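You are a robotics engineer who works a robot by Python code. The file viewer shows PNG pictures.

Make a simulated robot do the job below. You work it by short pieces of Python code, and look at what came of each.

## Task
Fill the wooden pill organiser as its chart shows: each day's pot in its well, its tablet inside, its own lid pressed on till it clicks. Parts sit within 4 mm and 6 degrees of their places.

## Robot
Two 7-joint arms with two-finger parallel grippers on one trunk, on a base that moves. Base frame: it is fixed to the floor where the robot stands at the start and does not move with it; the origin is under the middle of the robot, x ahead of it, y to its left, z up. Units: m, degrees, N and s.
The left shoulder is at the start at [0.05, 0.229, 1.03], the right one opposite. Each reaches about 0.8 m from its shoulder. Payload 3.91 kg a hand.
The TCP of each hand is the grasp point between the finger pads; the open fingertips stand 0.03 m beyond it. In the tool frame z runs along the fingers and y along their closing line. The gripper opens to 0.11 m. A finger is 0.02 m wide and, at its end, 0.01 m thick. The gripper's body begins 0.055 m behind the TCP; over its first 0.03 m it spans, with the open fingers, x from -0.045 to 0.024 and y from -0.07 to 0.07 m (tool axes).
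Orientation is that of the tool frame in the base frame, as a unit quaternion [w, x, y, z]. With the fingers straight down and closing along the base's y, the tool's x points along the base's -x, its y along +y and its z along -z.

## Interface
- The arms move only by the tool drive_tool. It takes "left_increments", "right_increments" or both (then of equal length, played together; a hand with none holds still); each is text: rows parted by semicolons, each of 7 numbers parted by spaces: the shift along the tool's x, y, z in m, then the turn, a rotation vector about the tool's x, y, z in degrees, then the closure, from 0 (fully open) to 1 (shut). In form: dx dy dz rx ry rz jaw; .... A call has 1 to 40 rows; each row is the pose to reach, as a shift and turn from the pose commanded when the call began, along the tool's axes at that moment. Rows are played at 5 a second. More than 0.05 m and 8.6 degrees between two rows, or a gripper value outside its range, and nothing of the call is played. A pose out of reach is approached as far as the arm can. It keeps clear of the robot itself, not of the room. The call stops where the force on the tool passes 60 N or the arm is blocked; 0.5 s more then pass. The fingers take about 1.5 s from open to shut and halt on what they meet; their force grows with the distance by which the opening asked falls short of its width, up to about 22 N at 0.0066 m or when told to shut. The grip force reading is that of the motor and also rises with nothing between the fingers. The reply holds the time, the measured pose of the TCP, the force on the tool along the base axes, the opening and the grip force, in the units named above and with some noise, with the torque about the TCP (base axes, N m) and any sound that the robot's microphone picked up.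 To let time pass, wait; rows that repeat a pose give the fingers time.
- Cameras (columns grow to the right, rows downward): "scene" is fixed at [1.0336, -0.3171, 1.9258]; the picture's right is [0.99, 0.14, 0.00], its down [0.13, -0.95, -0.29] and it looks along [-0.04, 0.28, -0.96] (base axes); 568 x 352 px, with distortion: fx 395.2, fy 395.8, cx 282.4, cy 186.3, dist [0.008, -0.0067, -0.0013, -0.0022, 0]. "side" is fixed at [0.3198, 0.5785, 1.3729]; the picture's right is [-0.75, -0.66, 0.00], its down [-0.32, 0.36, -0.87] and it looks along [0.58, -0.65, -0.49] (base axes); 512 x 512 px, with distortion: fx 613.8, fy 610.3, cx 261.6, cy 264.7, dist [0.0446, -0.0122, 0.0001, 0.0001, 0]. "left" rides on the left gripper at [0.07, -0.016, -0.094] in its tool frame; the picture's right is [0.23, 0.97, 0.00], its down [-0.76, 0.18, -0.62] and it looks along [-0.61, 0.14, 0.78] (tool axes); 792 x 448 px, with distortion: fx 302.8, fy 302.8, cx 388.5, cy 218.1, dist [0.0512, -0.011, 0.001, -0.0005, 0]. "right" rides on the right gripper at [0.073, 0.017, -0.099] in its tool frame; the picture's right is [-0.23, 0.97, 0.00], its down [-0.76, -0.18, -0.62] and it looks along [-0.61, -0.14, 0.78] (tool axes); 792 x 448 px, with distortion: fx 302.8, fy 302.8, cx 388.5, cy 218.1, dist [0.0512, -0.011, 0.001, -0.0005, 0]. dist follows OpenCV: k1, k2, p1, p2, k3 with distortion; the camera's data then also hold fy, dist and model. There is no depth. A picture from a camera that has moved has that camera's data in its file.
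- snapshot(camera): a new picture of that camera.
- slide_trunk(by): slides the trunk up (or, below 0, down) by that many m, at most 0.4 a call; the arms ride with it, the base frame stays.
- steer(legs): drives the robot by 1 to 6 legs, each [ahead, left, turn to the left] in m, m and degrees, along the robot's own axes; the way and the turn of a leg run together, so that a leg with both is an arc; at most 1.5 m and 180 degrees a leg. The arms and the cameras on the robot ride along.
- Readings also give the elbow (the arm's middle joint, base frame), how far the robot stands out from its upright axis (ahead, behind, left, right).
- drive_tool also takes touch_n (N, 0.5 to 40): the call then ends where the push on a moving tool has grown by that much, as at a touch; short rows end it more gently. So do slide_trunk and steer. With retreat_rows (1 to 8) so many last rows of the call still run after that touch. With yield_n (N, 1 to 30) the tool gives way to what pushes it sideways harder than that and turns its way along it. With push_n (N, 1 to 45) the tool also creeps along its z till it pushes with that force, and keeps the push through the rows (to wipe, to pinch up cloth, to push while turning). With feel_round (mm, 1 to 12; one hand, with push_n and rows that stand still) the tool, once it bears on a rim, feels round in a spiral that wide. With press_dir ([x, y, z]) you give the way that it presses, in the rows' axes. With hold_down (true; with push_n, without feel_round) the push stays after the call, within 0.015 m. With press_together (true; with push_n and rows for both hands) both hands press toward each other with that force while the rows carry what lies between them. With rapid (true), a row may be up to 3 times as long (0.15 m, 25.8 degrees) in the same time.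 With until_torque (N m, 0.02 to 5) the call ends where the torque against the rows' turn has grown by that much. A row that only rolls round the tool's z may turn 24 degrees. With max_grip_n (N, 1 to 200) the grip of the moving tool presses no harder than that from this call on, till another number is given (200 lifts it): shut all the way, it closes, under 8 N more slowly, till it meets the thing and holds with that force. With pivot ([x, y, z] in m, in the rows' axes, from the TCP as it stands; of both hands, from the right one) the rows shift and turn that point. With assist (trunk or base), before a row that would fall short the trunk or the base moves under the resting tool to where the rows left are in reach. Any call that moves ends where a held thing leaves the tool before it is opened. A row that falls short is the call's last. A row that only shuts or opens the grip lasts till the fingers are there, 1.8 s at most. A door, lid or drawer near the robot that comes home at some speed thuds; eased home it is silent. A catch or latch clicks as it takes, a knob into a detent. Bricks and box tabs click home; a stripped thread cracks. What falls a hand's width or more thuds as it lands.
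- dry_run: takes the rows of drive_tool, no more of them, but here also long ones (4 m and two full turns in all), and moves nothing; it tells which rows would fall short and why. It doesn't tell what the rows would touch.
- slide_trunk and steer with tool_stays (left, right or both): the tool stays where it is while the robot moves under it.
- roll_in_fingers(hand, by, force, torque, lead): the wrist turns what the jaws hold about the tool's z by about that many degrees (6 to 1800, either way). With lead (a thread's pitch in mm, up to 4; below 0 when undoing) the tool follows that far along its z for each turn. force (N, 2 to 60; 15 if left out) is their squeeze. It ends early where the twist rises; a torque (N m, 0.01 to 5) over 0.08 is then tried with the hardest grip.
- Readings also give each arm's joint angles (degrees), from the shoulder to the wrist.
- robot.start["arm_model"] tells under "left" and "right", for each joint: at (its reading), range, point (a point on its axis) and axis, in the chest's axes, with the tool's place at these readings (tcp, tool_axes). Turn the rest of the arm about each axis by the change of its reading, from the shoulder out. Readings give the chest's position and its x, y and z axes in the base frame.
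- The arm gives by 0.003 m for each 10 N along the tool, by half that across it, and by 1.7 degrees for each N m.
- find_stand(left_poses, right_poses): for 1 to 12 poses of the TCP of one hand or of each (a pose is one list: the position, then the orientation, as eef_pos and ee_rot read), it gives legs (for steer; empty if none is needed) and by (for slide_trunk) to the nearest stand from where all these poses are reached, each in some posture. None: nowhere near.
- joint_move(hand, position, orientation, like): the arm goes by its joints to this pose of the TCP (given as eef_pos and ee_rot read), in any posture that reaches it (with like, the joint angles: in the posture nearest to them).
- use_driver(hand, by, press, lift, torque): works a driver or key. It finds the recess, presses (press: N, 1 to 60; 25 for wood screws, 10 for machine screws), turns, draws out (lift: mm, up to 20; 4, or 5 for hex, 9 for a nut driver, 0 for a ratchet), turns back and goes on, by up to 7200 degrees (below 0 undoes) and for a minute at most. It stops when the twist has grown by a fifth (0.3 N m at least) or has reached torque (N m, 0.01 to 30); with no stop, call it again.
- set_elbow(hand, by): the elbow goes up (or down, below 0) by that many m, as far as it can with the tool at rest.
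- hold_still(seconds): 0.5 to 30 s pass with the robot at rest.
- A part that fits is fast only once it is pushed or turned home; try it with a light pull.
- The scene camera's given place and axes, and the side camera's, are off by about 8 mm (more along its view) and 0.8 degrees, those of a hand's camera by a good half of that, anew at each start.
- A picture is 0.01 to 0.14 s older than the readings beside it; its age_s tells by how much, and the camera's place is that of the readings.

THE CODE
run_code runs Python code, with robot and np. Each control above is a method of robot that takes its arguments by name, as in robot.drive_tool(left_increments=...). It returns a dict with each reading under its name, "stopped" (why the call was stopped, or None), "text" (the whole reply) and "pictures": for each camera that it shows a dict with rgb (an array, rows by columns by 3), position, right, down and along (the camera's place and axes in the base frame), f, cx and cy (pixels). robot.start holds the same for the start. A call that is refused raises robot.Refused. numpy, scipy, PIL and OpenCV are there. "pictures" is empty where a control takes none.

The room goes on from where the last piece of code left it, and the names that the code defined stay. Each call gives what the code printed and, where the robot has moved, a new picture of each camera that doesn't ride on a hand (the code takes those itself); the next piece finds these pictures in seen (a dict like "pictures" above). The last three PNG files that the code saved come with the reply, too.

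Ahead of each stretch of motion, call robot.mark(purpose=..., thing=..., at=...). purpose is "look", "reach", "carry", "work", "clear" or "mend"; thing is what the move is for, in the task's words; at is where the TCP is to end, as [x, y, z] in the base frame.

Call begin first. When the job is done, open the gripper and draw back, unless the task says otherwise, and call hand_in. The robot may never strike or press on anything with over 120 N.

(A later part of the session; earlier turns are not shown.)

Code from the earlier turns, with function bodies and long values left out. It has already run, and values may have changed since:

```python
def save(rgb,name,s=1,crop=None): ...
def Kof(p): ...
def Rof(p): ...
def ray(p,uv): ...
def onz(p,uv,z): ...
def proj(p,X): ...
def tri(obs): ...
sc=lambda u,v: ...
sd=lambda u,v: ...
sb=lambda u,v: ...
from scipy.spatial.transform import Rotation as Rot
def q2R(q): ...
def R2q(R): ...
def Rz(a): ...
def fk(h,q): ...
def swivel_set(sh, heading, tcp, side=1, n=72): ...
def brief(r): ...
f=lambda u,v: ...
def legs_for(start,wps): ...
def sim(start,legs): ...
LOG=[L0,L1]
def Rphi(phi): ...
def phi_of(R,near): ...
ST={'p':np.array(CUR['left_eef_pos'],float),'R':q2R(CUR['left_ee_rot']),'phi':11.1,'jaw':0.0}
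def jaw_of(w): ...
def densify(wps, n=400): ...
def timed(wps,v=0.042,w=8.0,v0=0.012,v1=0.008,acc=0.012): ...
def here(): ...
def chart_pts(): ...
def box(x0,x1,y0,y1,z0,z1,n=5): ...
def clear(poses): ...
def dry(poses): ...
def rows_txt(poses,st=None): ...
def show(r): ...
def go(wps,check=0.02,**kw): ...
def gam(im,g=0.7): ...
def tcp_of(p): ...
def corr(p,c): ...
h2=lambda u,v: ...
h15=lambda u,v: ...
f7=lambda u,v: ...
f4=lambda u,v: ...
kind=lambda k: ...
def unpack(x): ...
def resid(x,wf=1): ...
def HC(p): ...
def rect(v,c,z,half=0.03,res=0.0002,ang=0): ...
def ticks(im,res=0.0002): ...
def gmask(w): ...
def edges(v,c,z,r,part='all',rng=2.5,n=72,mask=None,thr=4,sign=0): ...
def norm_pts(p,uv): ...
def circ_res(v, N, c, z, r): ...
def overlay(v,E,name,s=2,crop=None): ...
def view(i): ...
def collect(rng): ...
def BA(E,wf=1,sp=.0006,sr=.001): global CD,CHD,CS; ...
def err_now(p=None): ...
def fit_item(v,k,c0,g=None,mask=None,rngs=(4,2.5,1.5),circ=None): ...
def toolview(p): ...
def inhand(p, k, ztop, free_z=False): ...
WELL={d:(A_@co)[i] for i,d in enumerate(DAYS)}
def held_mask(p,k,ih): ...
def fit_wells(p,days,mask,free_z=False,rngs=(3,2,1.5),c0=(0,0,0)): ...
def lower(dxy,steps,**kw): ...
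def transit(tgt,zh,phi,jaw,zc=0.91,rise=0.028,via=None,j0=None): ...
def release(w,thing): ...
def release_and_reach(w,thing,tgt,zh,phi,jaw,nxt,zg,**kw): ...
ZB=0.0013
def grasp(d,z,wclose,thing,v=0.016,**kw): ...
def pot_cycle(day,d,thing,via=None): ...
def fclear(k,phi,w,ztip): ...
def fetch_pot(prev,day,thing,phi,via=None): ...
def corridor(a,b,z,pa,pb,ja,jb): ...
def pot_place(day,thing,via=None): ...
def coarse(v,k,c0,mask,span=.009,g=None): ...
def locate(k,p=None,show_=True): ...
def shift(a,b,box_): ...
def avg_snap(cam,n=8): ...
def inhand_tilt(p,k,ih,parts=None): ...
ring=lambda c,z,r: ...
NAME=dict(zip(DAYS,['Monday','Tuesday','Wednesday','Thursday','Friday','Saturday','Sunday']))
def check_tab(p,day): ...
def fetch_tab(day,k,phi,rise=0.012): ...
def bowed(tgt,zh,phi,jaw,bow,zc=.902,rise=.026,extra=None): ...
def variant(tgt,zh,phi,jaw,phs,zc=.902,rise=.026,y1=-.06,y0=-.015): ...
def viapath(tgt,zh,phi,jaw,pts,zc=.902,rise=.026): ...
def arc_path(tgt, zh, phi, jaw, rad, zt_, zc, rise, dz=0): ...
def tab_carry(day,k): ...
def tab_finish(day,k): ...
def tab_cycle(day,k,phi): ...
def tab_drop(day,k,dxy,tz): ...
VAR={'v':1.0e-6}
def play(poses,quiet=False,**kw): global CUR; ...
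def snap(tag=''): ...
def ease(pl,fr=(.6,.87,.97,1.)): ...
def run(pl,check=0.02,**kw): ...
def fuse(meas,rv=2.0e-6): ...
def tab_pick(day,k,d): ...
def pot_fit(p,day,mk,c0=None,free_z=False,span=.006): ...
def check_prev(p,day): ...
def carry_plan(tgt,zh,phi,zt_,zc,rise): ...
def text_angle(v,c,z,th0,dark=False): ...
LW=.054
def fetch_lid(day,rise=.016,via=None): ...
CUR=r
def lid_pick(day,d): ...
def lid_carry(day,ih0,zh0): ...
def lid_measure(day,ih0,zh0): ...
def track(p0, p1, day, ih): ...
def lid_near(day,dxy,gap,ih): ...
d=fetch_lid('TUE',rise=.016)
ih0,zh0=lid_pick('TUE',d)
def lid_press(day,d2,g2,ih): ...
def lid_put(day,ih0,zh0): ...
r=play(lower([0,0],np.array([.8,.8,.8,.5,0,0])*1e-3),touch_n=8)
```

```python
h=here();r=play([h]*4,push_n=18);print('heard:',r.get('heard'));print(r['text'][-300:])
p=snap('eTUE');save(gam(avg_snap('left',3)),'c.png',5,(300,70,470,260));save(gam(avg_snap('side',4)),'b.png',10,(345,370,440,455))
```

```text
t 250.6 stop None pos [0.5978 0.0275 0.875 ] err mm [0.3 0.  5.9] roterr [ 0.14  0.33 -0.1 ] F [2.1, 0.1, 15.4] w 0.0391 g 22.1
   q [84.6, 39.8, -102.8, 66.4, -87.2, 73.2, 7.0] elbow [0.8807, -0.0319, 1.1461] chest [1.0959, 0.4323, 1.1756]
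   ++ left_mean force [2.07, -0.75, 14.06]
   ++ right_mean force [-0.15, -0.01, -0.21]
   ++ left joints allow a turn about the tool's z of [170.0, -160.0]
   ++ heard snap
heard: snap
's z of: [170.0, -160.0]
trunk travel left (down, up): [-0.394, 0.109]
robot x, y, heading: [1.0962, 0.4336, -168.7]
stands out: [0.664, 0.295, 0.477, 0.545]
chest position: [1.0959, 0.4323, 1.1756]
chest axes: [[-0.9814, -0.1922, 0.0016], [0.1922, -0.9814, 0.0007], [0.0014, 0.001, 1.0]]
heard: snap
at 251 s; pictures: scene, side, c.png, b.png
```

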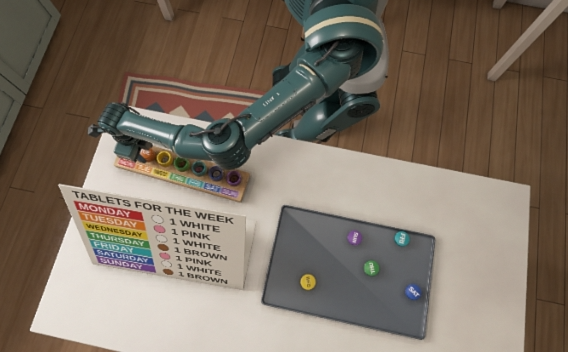

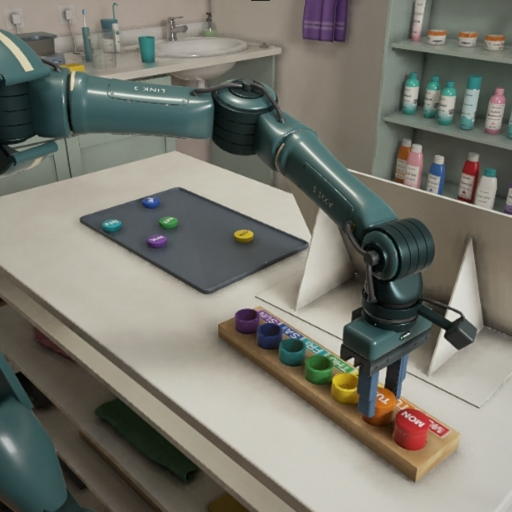

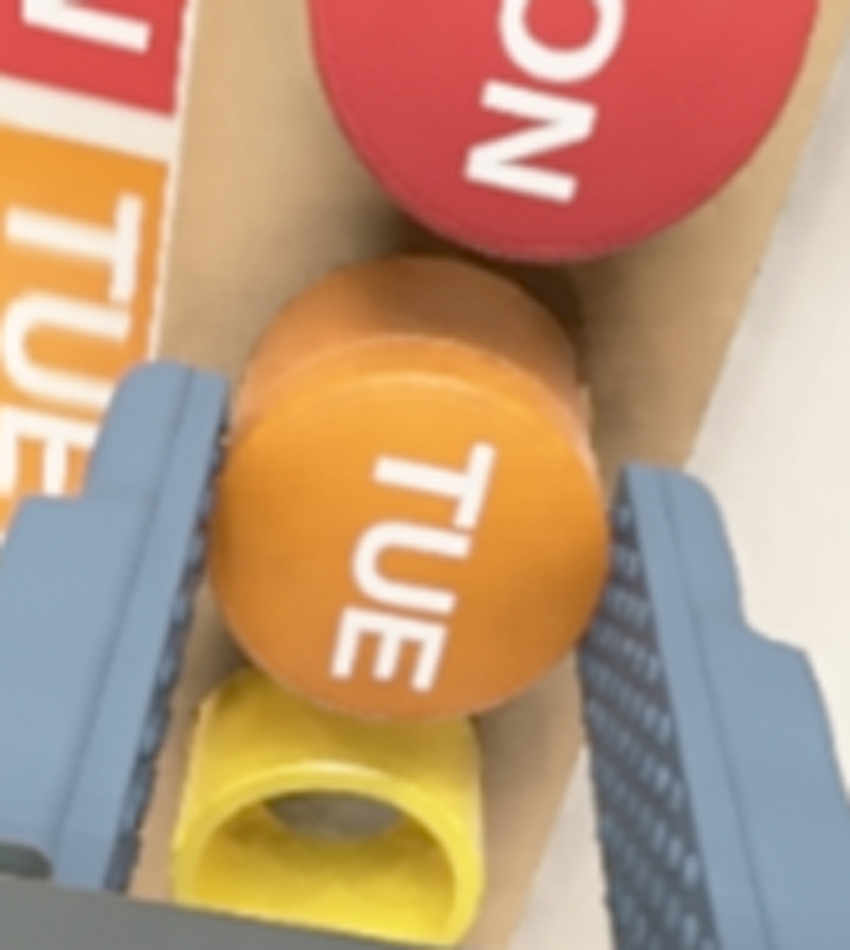

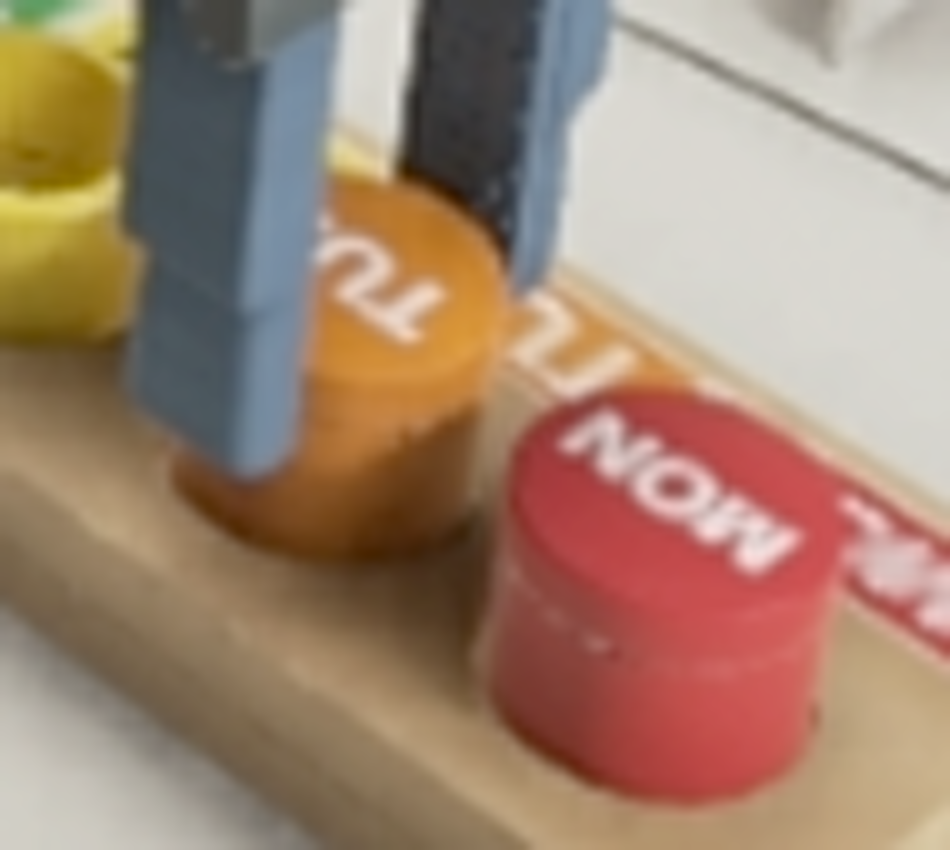

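```python
zs=CUR['left_eef_pos'][2];h=np.array(here());r=play([h+[0,0,z,0,0] for z in(.003,.006,.008,.008)])
print('rose',(r['left_eef_pos'][2]-zs)*1e3)
p=snap('uTUE');save(gam(avg_snap('left',3)),'c.png',5,(300,70,470,260));save(gam(avg_snap('side',4)),'b.png',10,(345,370,440,455))
```

```text
t 251.6 stop None pos [0.5983 0.0271 0.8752] err mm [ 0.8 -0.4 -1.9] roterr [ 0.13  0.22 -0.22] F [-0.9, 0.7, 1.8] w 0.0385 g 21.9
   q [84.8, 40.1, -102.7, 66.9, -87.2, 73.4, 7.1] elbow [0.879, -0.0325, 1.1457] chest [1.0948, 0.4316, 1.1757]
   ++ left joints allow a turn about the tool's z of [170.0, -160.0]
rose 0.19999999999997797
at 252 s; pictures: scene, side, c.png, b.png
```

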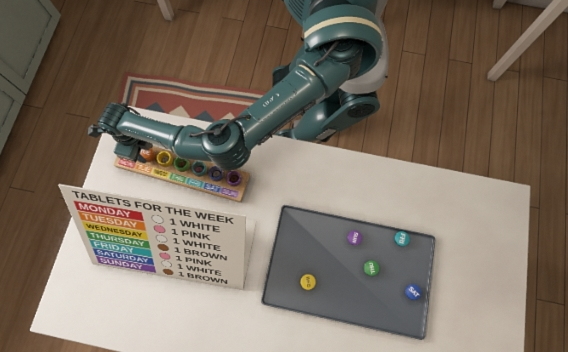

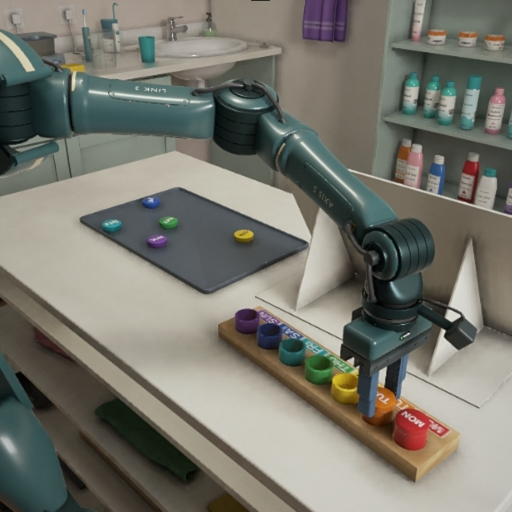

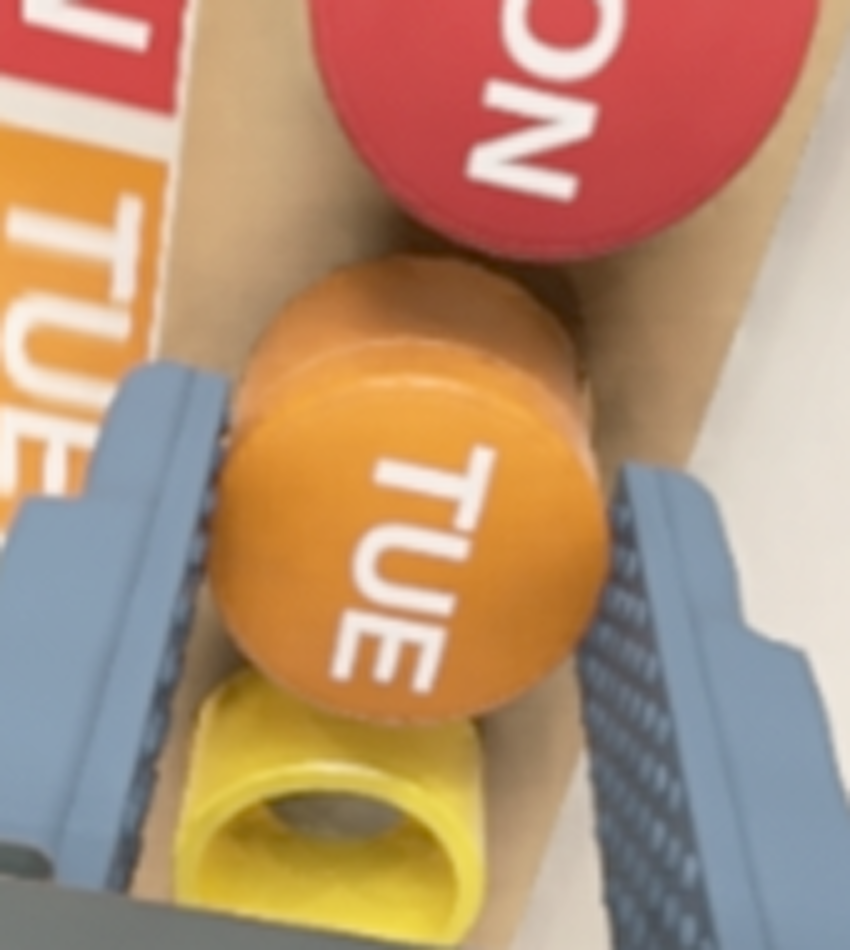

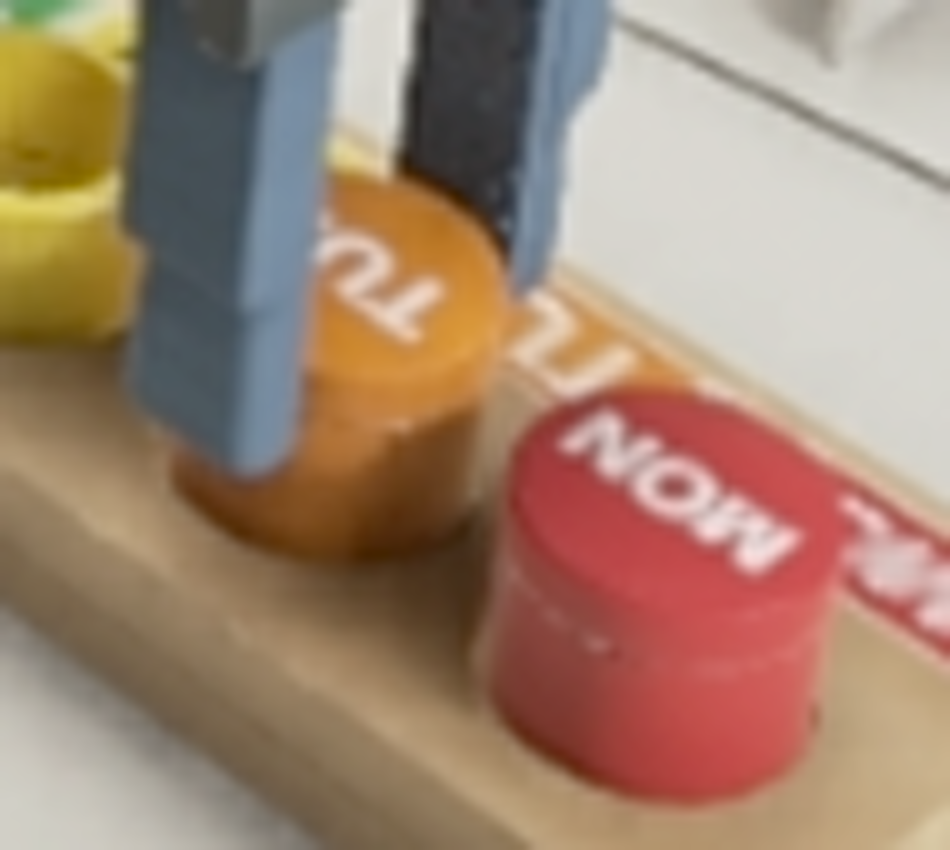

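```python
def resync(k=.0006):
    F=np.array(CUR['left_contact_force']);ST['p']=np.array(CUR['left_eef_pos'],float)-[0,0,ZB]-F*[.0002,.0002,k];VAR['v']=1.5e-6
resync()
h=np.array(here());r=play([h+[0,0,z,0,0] for z in(.002,.0037,.0043)])
p=snap('uTUE');save(gam(avg_snap('left',3)),'c.png',5,(300,70,470,260));save(gam(avg_snap('side',4)),'b.png',10,(345,370,440,455))
```

```text
t 252.3 stop None pos [0.5984 0.0273 0.8771] err mm [-0.1  0.3 -0. ] roterr [0.12 0.11 0.01] F [0.4, 0.6, -0.6] w 0.0385 g 21.9
   q [85.0, 40.0, -102.7, 66.9, -87.1, 73.8, 7.2] elbow [0.8813, -0.0301, 1.1481] chest [1.0948, 0.4315, 1.1758]
   ++ left joints allow a turn about the tool's z of [180.0, -160.0]
at 252 s; pictures: scene, side, c.png, b.png
```

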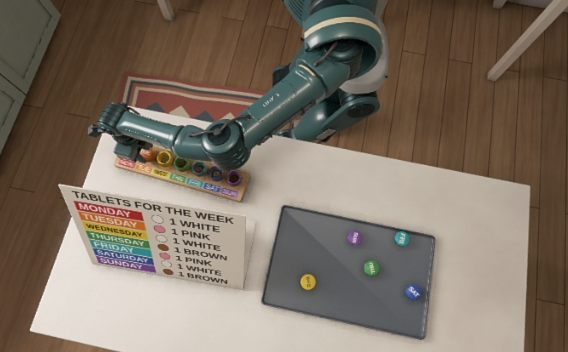

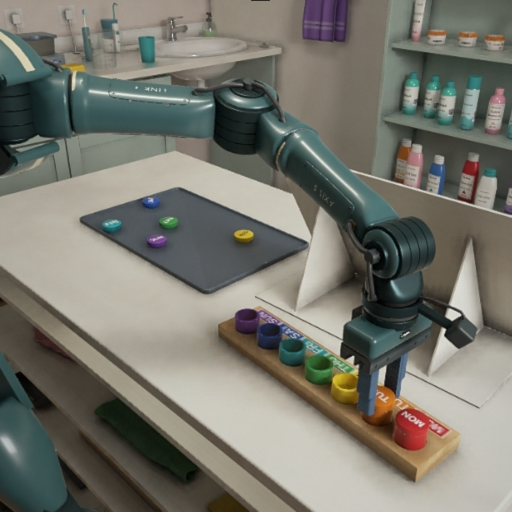

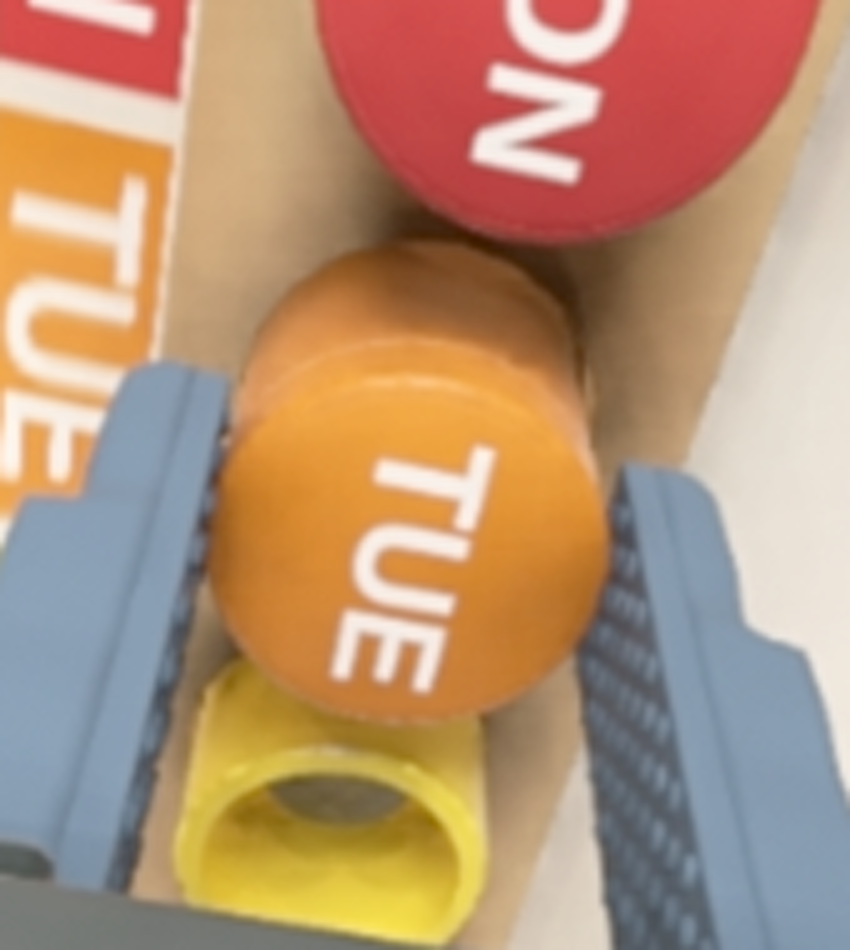

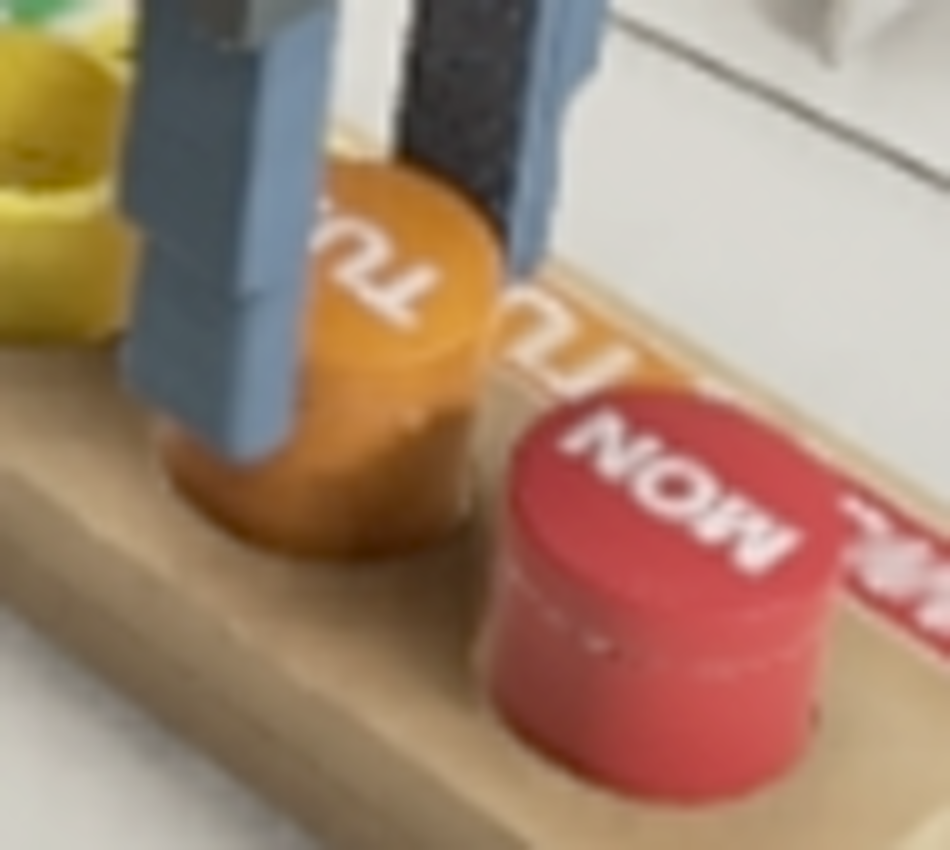

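```python
def lid_press(day,d2,g2,ih):
    robot.mark(purpose='work',thing=f'{NAME[day]} lid',at=[*map(float,WELL[day]),0.878])
    s=np.array([.3,.9,1.3,1.5,1.5,1.3,1.2]);s=np.r_[s/s.sum()*(g2+.0055),np.array([1.3,1.6,1.7,1.6,1.3,.7,0])*1e-3]
    r=play(lower(d2*.8,s),touch_n=16);print('heard:',r.get('heard'),'lid top at',r['left_eef_pos'][2]-ih[2])
    p=snap('e'+day);save(gam(avg_snap('left',3)),'c.png',5,(300,70,470,260));return r
def lid_check(day):
    F=max(CUR['left_contact_force'][2],0);zs=(CUR['left_eef_pos'][2]+tcp_of(LOG[-1])[0][2])/2;up=F/1700+.003;h=np.array(here())
    r=play([h+[0,0,up*f,0,0] for f in(.3,.65,.9,1.)],quiet=True);p=snap('u'+day);c,e,n=track(LOG[-2],p,day,np.array([0,0,.022]));rose=tcp_of(p)[0][2]-c[2]-tcp_of(LOG[-2])[0][2]
    show(r);print('rose mm',rose*1e3,(r['left_eef_pos'][2]-zs)*1e3)
    a_=gam(LOG[-2]['rgb'])[90:250,315:455];b_=gam(avg_snap('left',3))[90:250,315:455];save(np.hstack([a_,b_]),'c.png',5)
    return rose
def lid_leave(day,rose):
    r=play(lower([0,0],np.array([.45,.4,.15])*(rose+.0002)),touch_n=6);resync();release(LW,f'{NAME[day]} lid')
lid_leave('TUE',.003)
d=fetch_lid('WED');ih0,zh0=lid_pick('WED',d)
r=lid_put('WED',ih0,zh0)
```

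```text
t 253.3 stop None pos [0.5987 0.0283 0.8744] err mm [0.3 1.1 1.3] roterr [0.12 0.11 0.01] F [-0.1, 0.5, 1.0] w 0.0385 g 22.1
   q [84.7, 39.9, -102.7, 66.6, -87.2, 73.6, 7.1] elbow [0.8798, -0.0308, 1.1482] chest [1.0947, 0.4314, 1.1758]
   ++ left joints allow a turn about the tool's z of [180.0, -160.0]
finger room (52, 'rim')
t 258.3 stop None pos [ 1.0981 -0.2658  0.8614] err mm [-1.4 -2.4  1.4] roterr [ 0.22  0.12 -0.01] F [-0.4, 0.2, 0.2] w 0.0536 g 0.1
   q [90.6, 119.3, -113.0, 84.3, -87.8, 67.7, -115.8] elbow [1.2751, -0.0527, 1.1624] chest [1.0944, 0.4312, 1.1737]
   ++ left joints allow a turn about the tool's z of [50.0, -290.0]
lidWED seen at [ 1.0996 -0.2625] prior [ 1.0995 -0.2634] offset from TCP mm [1.5403 2.9957] fit 0.1 65
t 260.0 stop None pos [ 1.0983 -0.2614  0.841 ] err mm [-1.5  0.7  1.2] roterr [ 0.22  0.12 -0.01] F [0.2, -0.4, -0.3] w 0.0384 g 22.5
   q [91.1, 118.3, -117.2, 83.7, -87.2, 63.9, -115.6] elbow [1.2723, -0.053, 1.1662] chest [1.0944, 0.4312, 1.1737]
   ++ left_mean force [-0.27, 0.14, -0.1]
   ++ right_mean force [0.03, -0.27, -0.08]
   ++ left joints allow a turn about the tool's z of [50.0, -290.0]
in hand [-0.9224 -0.1188 22.8801] 0.1 by height 23.74588179482484
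0 0.052 every row is in reach
t 264.7 stop None pos [0.6529 0.0223 0.8962] err mm [1.6 1.  1.2] roterr [ 0.    0.23 -0.46] F [0.3, 1.2, 0.2] w 0.0384 g 22.1
   q [88.6, 51.1, -104.5, 84.3, -89.3, 74.2, 21.8] elbow [0.9322, -0.0663, 1.1662] chest [1.096, 0.4324, 1.1762]
   ++ left joints allow a turn about the tool's z of [190.0, -150.0]
inhand [-0.9819 -0.0878 23.3418] (was -1.185730789401065 ) 0.1 pot-well [1.3048 0.0645] 0.07 45 dxy [-1.4952 -1.0675] plug above rim 13.194870708619577
t 266.1 stop None pos [0.6508 0.0207 0.8847] err mm [ 0.2 -0.1  1. ] roterr [ 0.    0.11 -0.46] F [-0.1, -0.4, 0.4] w 0.0384 g 21.6
   q [87.3, 50.5, -104.7, 83.0, -89.6, 73.0, 21.2] elbow [0.9273, -0.0691, 1.1613] chest [1.0959, 0.4324, 1.1762]
   ++ left joints allow a turn about the tool's z of [190.0, -150.0]
track [ 0.1447  0.6642 -0.4063] 0.08 9118 dxy now [0.0138 0.9131] gap 2.528305582048853
t 269.6 stop stopped in row 14 (left hand): the force on the tool changed by as much as was asked; the commanded pose now lies on the row's line, as far along as the tool got pos [0.6496 0.0221 0.8779] err mm [-0.1 -0.   2. ] roterr [-0.11  0.69 -0.34] F [-0.5, -0.2, 2.5] w 0.0384 g 22.1
   q [86.4, 50.2, -104.6, 82.7, -90.4, 72.0, 21.5] elbow [0.9243, -0.0667, 1.1581] chest [1.0961, 0.4326, 1.1761]
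   ++ left joints allow a turn about the tool's z of [190.0, -150.0]
   ++ heard snap
   ++ stopped in row 14 (left hand) the force on the tool changed by as much as was asked; the commanded pose now lies on the row's line, as far along as the tool got
heard: snap lid top at 0.8545581928162428
at 270 s; pictures: scene, side, a.png, b.png, c.png
```

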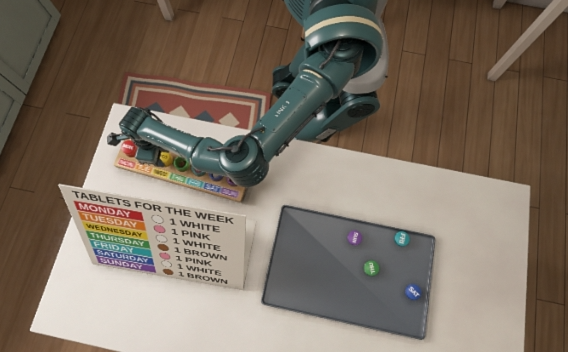

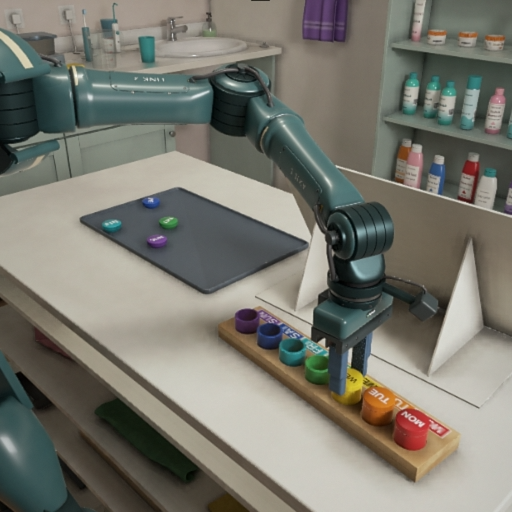

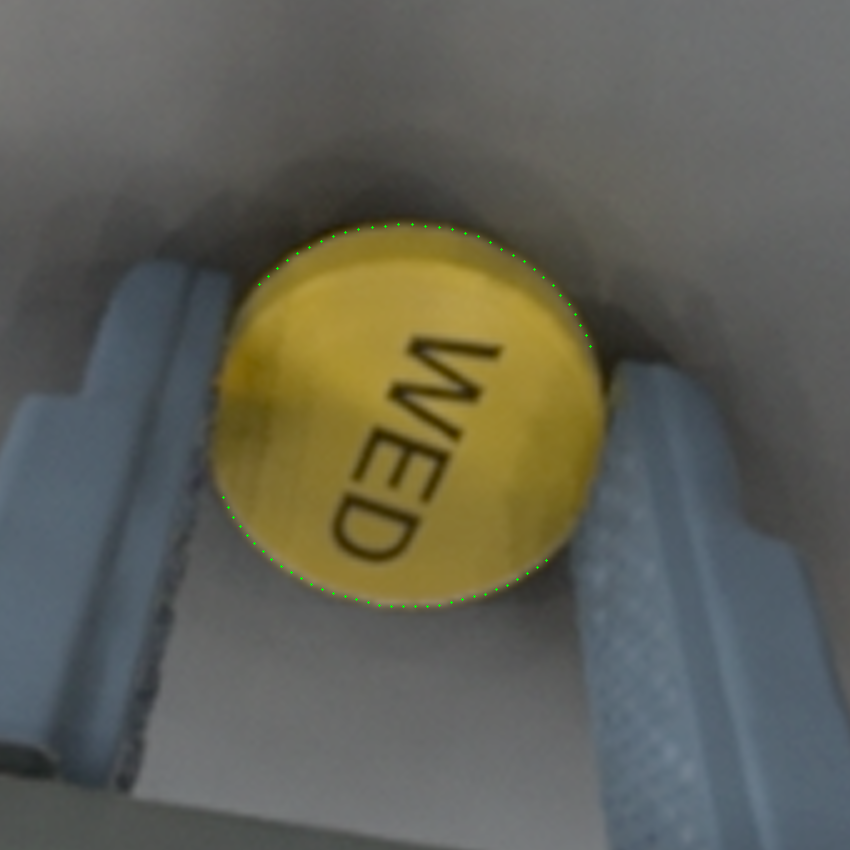

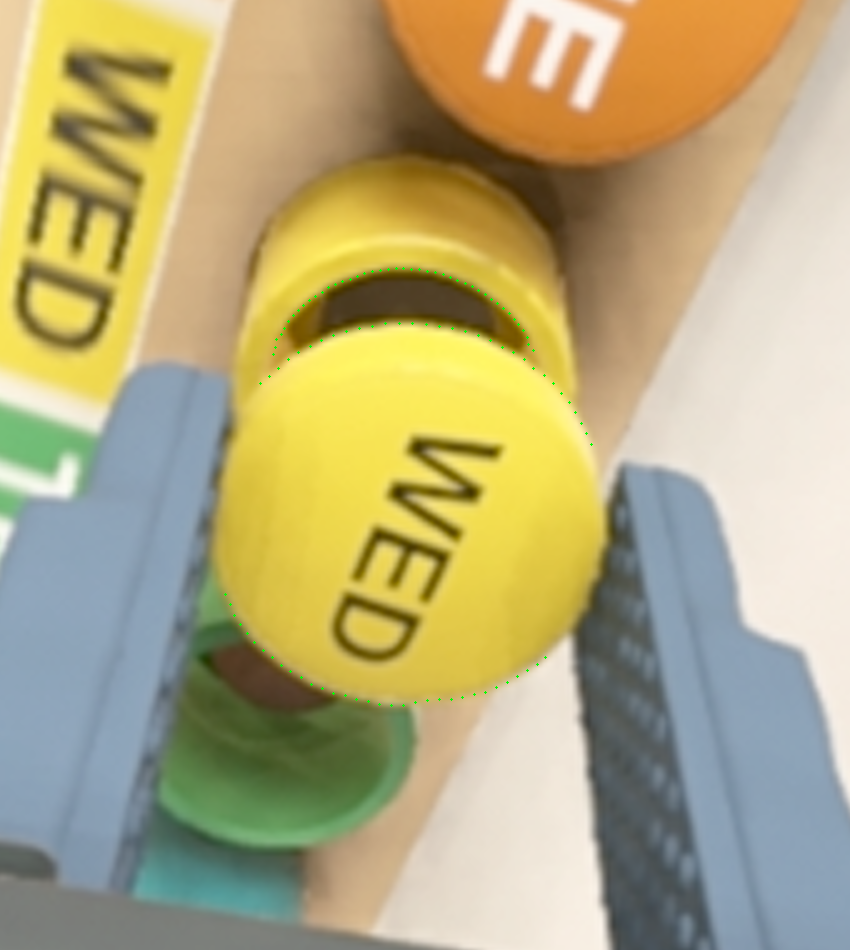

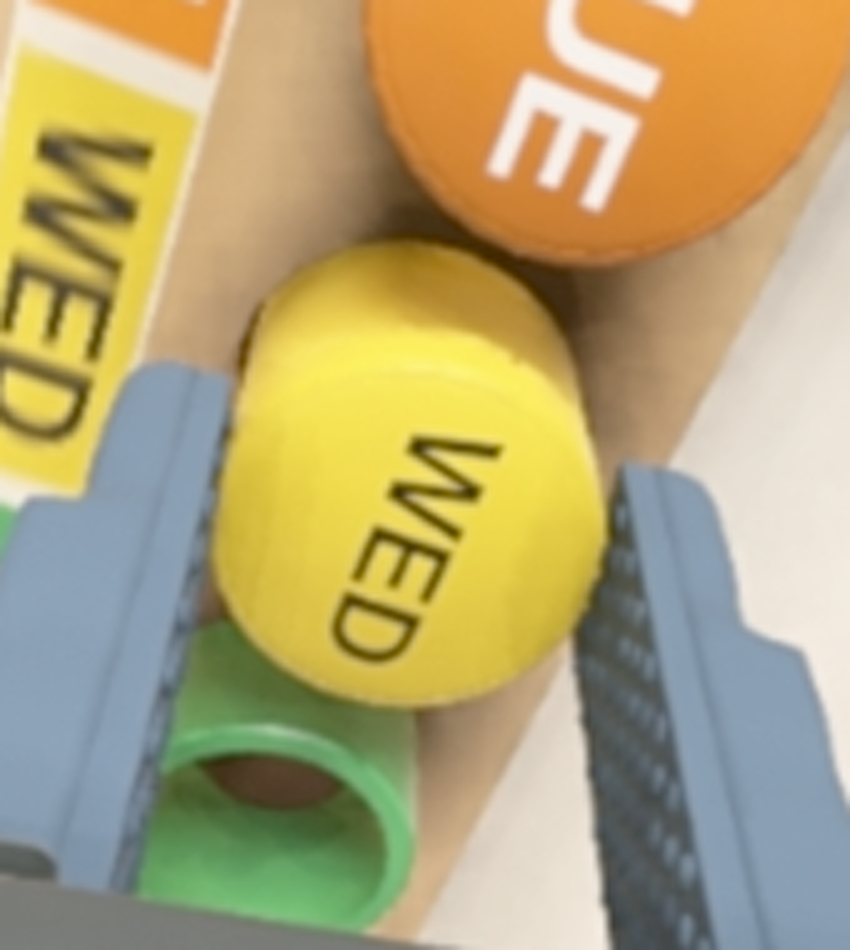

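```python
rose=lid_check('WED')
```

```text
t 270.6 stop None pos [0.6514 0.0222 0.8815] err mm [0.9 0.2 1.4] roterr [-0.11  0.34 -0.34] F [0.9, -0.6, -0.6] w 0.0384 g 21.9
   q [86.6, 50.3, -104.5, 82.8, -90.2, 72.5, 21.4] elbow [0.9224, -0.0656, 1.1587] chest [1.096, 0.4324, 1.1762]
   ++ left joints allow a turn about the tool's z of [190.0, -150.0]
rose mm 1.8286060950992722 3.6522272908305897
at 271 s; pictures: scene, side, c.png
```

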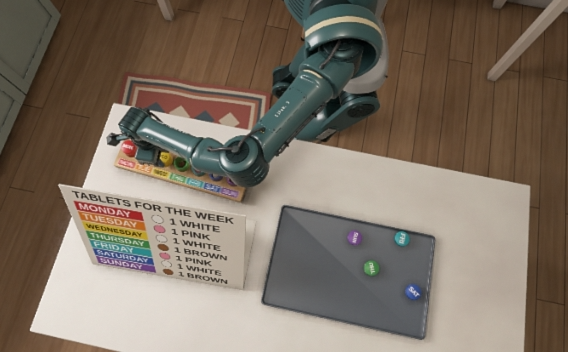

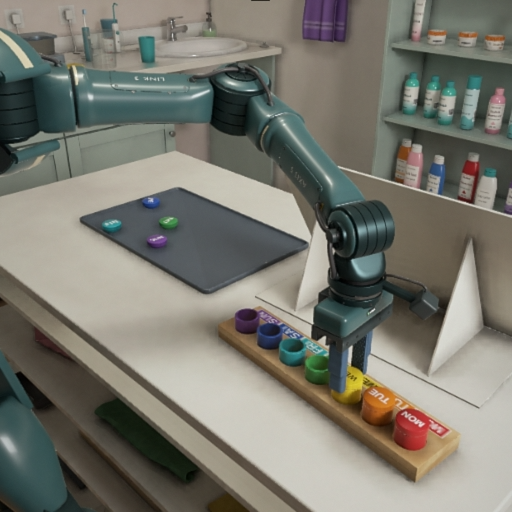

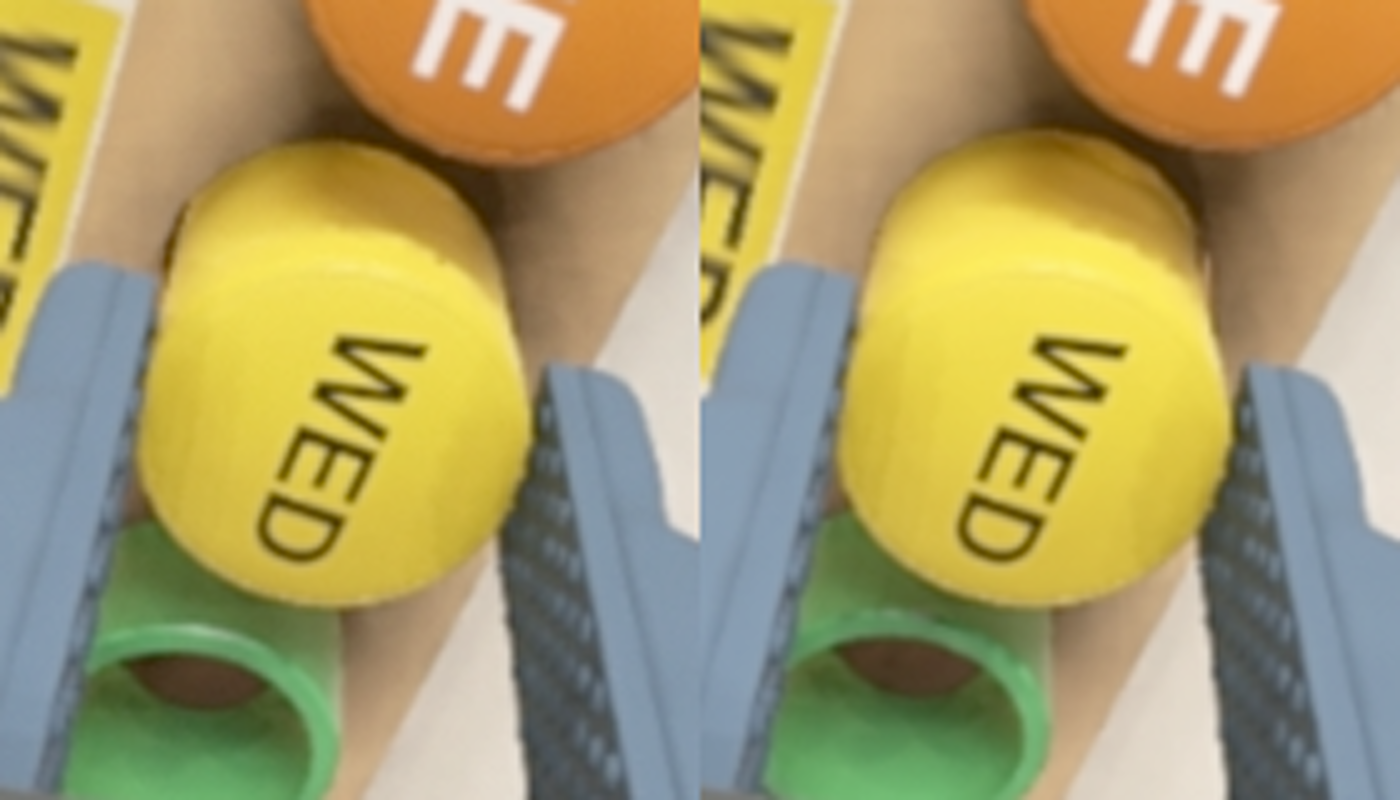

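```python
lid_leave('WED',.003)
d=fetch_lid('THU');ih0,zh0=lid_pick('THU',d)
r=lid_put('THU',ih0,zh0)
```

```text
t 271.6 stop None pos [0.6514 0.0221 0.8789] err mm [0.9 0.1 2. ] roterr [-0.11  0.57 -0.34] F [-0.3, -0.3, 0.3] w 0.0384 g 21.9
   q [86.4, 50.3, -104.5, 82.9, -90.4, 72.1, 21.6] elbow [0.9259, -0.0657, 1.1583] chest [1.096, 0.4324, 1.1763]
   ++ left joints allow a turn about the tool's z of [190.0, -150.0]
finger room (53, 'lidSUN')
t 277.7 stop None pos [ 1.2661 -0.2091  0.8576] err mm [-1.1 -4.2 -2.4] roterr [ 0.14  0.49 -0.56] F [0.0, 0.3, 0.1] w 0.0542 g 0.1
   q [72.7, 137.3, -118.3, 89.4, -72.5, 51.0, 26.4] elbow [1.3371, 0.0164, 1.233] chest [1.0959, 0.4323, 1.1761]
   ++ left joints allow a turn about the tool's z of [200.0, -230.0]
lidTHU seen at [ 1.2672 -0.2007] prior [ 1.2672 -0.2049] offset from TCP mm [1.4474 6.7802] fit 0.22 67
Traceback (most recent call last):
  File "code76", line 3, in <module>
    d=fetch_lid('THU');ih0,zh0=lid_pick('THU',d)
  File "code62", line 11, in fetch_lid
    d,m,n=locate(k);assert m<.5 and n>40 and np.abs(d).max()<.006
                           ^^^^^^^^^^^^^^^^^^^^^^^^^^^^^^^^^^^^^^
AssertionError
at 278 s; pictures: scene, side, a.png
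```

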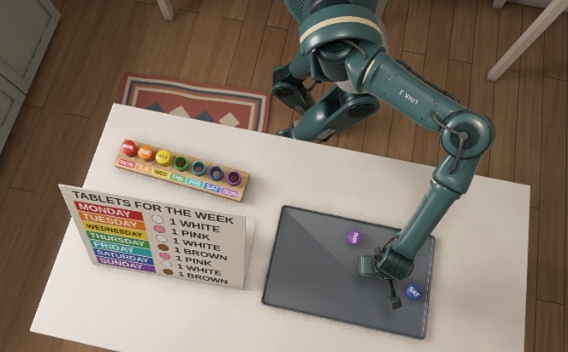

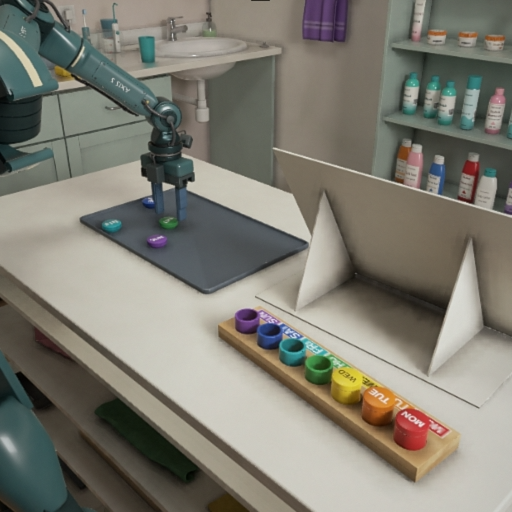

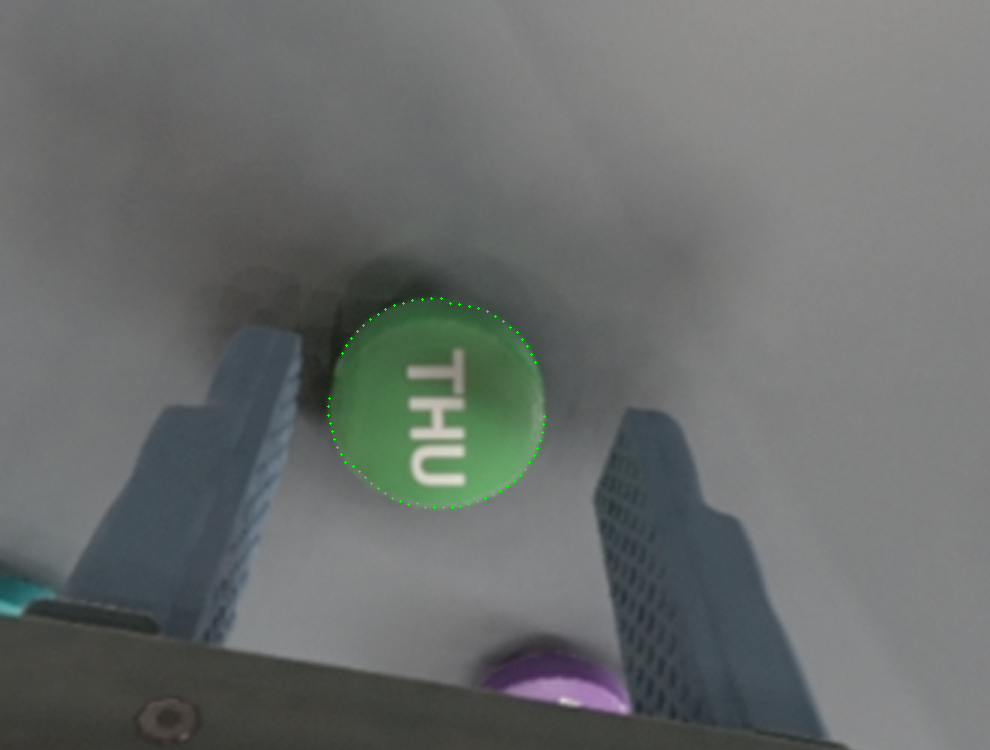

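```python
def resync_full(extra=()):
    s=robot.snapshot(camera='left')['pictures']['left'];t,R=tcp_of(s)
    es=[Rot.from_matrix(X@ST['R'].T).as_rotvec(degrees=True) for X in(R,q2R(CUR['left_ee_rot']))]+[np.array(e) for e in extra];e=np.mean(es,0)
    ST['R']=Rot.from_rotvec(e,degrees=True).as_matrix()@ST['R'];ST['p']=(t+np.array(CUR['left_eef_pos']))/2-[0,0,ZB];VAR['v']=1e-6;print('resync',np.round(es,2).tolist(),ST['p'])
resync_full([(-.11,.34,-.34),(-.11,.5,-.34)])
d,m,n=locate('lidTHU')
```

```text
resync [[0.15, 0.5, -0.55], [0.14, 0.49, -0.56], [-0.11, 0.34, -0.34], [-0.11, 0.5, -0.34]] [ 1.2654 -0.2088  0.8568]
lidTHU seen at [ 1.2669 -0.2025] prior [ 1.2672 -0.2049] offset from TCP mm [1.5853 6.3191] fit 0.11 66
at 278 s; pictures: a.png
```

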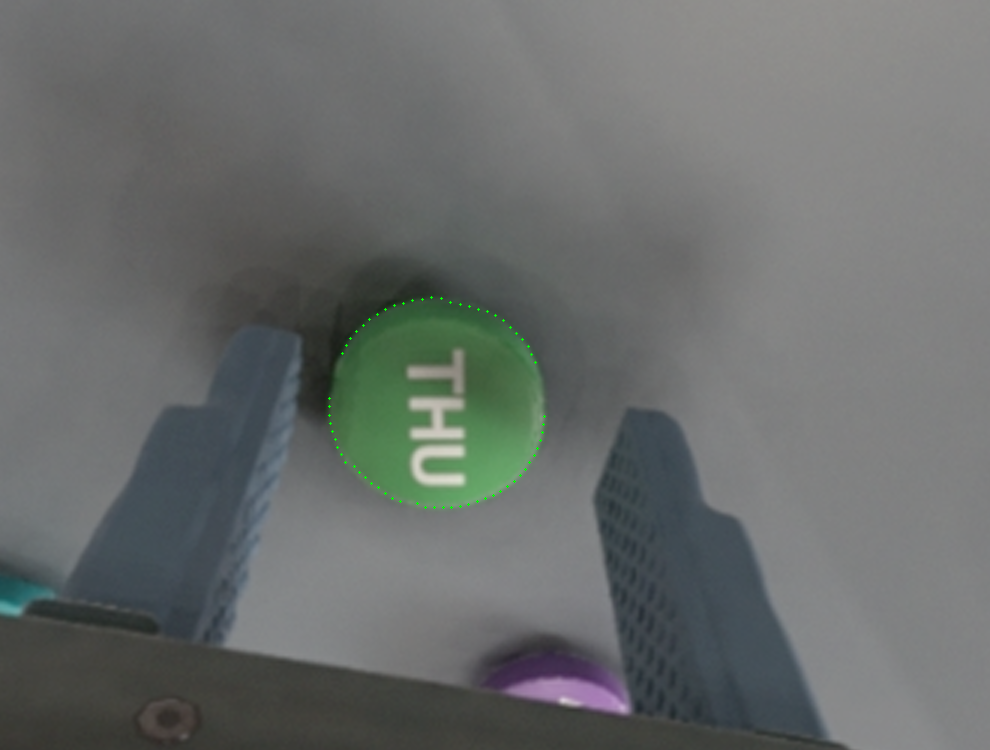

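```python
ih0,zh0=lid_pick('THU',d*.92)
r=lid_put('THU',ih0,zh0)
```

```text
t 279.3 stop None pos [ 1.2658 -0.203   0.8395] err mm [-1.  -0.  -0.3] roterr [0.32 0.02 0.01] F [0.0, 0.3, -0.1] w 0.0385 g 21.8
   q [73.7, 136.0, -121.7, 89.4, -73.6, 48.3, 28.0] elbow [1.3333, 0.0119, 1.2243] chest [1.0959, 0.4324, 1.1761]
   ++ left_mean force [-0.26, -0.26, -0.02]
   ++ right_mean force [0.05, -0.11, -0.27]
   ++ left joints allow a turn about the tool's z of [200.0, -230.0]
in hand [-1.123  -0.0961 21.9755] 0.1 by height 22.2704470166023
0 0.042 every row is in reach
t 285.3 stop None pos [0.7025 0.0146 0.896 ] err mm [-0.  1.  1.] roterr [0.02 0.11 0.3 ] F [0.3, 0.4, 0.1] w 0.0384 g 22.1
   q [71.3, 60.7, -81.5, 96.1, -100.0, 83.2, 4.4] elbow [0.9812, -0.0882, 1.1237] chest [1.0942, 0.4308, 1.1757]
   ++ left joints allow a turn about the tool's z of [170.0, -170.0]
inhand [-1.2432 -0.022  22.5485] (was -1.4496920688244619 ) 0.17 pot-well [1.6707 0.9177] 0.06 45 dxy [-0.7158  0.5195] plug above rim 14.540050119726367
t 286.8 stop None pos [0.6999 0.0123 0.8833] err mm [-2.2 -2.   0.6] roterr [0.02 0.11 0.3 ] F [0.0, 1.0, -0.4] w 0.0384 g 21.8
   q [70.1, 60.0, -82.0, 94.7, -100.7, 81.7, 3.9] elbow [0.9819, -0.0904, 1.1209] chest [1.0942, 0.4308, 1.1757]
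   ++ left joints allow a turn about the tool's z of [170.0, -170.0]
track [-0.546   0.2653 -0.1412] 0.11 7468 dxy now [1.0233 1.9338] gap 1.3813660041056683
t 289.6 stop stopped in row 11 (left hand): the force on the tool changed by as much as was asked; the commanded pose now lies on the row's line, as far along as the tool got pos [0.7008 0.0143 0.8781] err mm [-0.  -0.1  2.4] roterr [-0.07  0.25  0.3 ] F [-0.3, -0.6, 3.7] w 0.0384 g 22.4
   q [69.5, 59.8, -82.0, 94.7, -101.2, 81.1, 4.3] elbow [0.9808, -0.0843, 1.121] chest [1.0944, 0.431, 1.1756]
   ++ left joints allow a turn about the tool's z of [170.0, -170.0]
   ++ stopped in row 11 (left hand) the force on the tool changed by as much as was asked; the commanded pose now lies on the row's line, as far along as the tool got
heard: None lid top at 0.8555515474065862
at 290 s; pictures: scene, side, a.png, b.png, c.png
```

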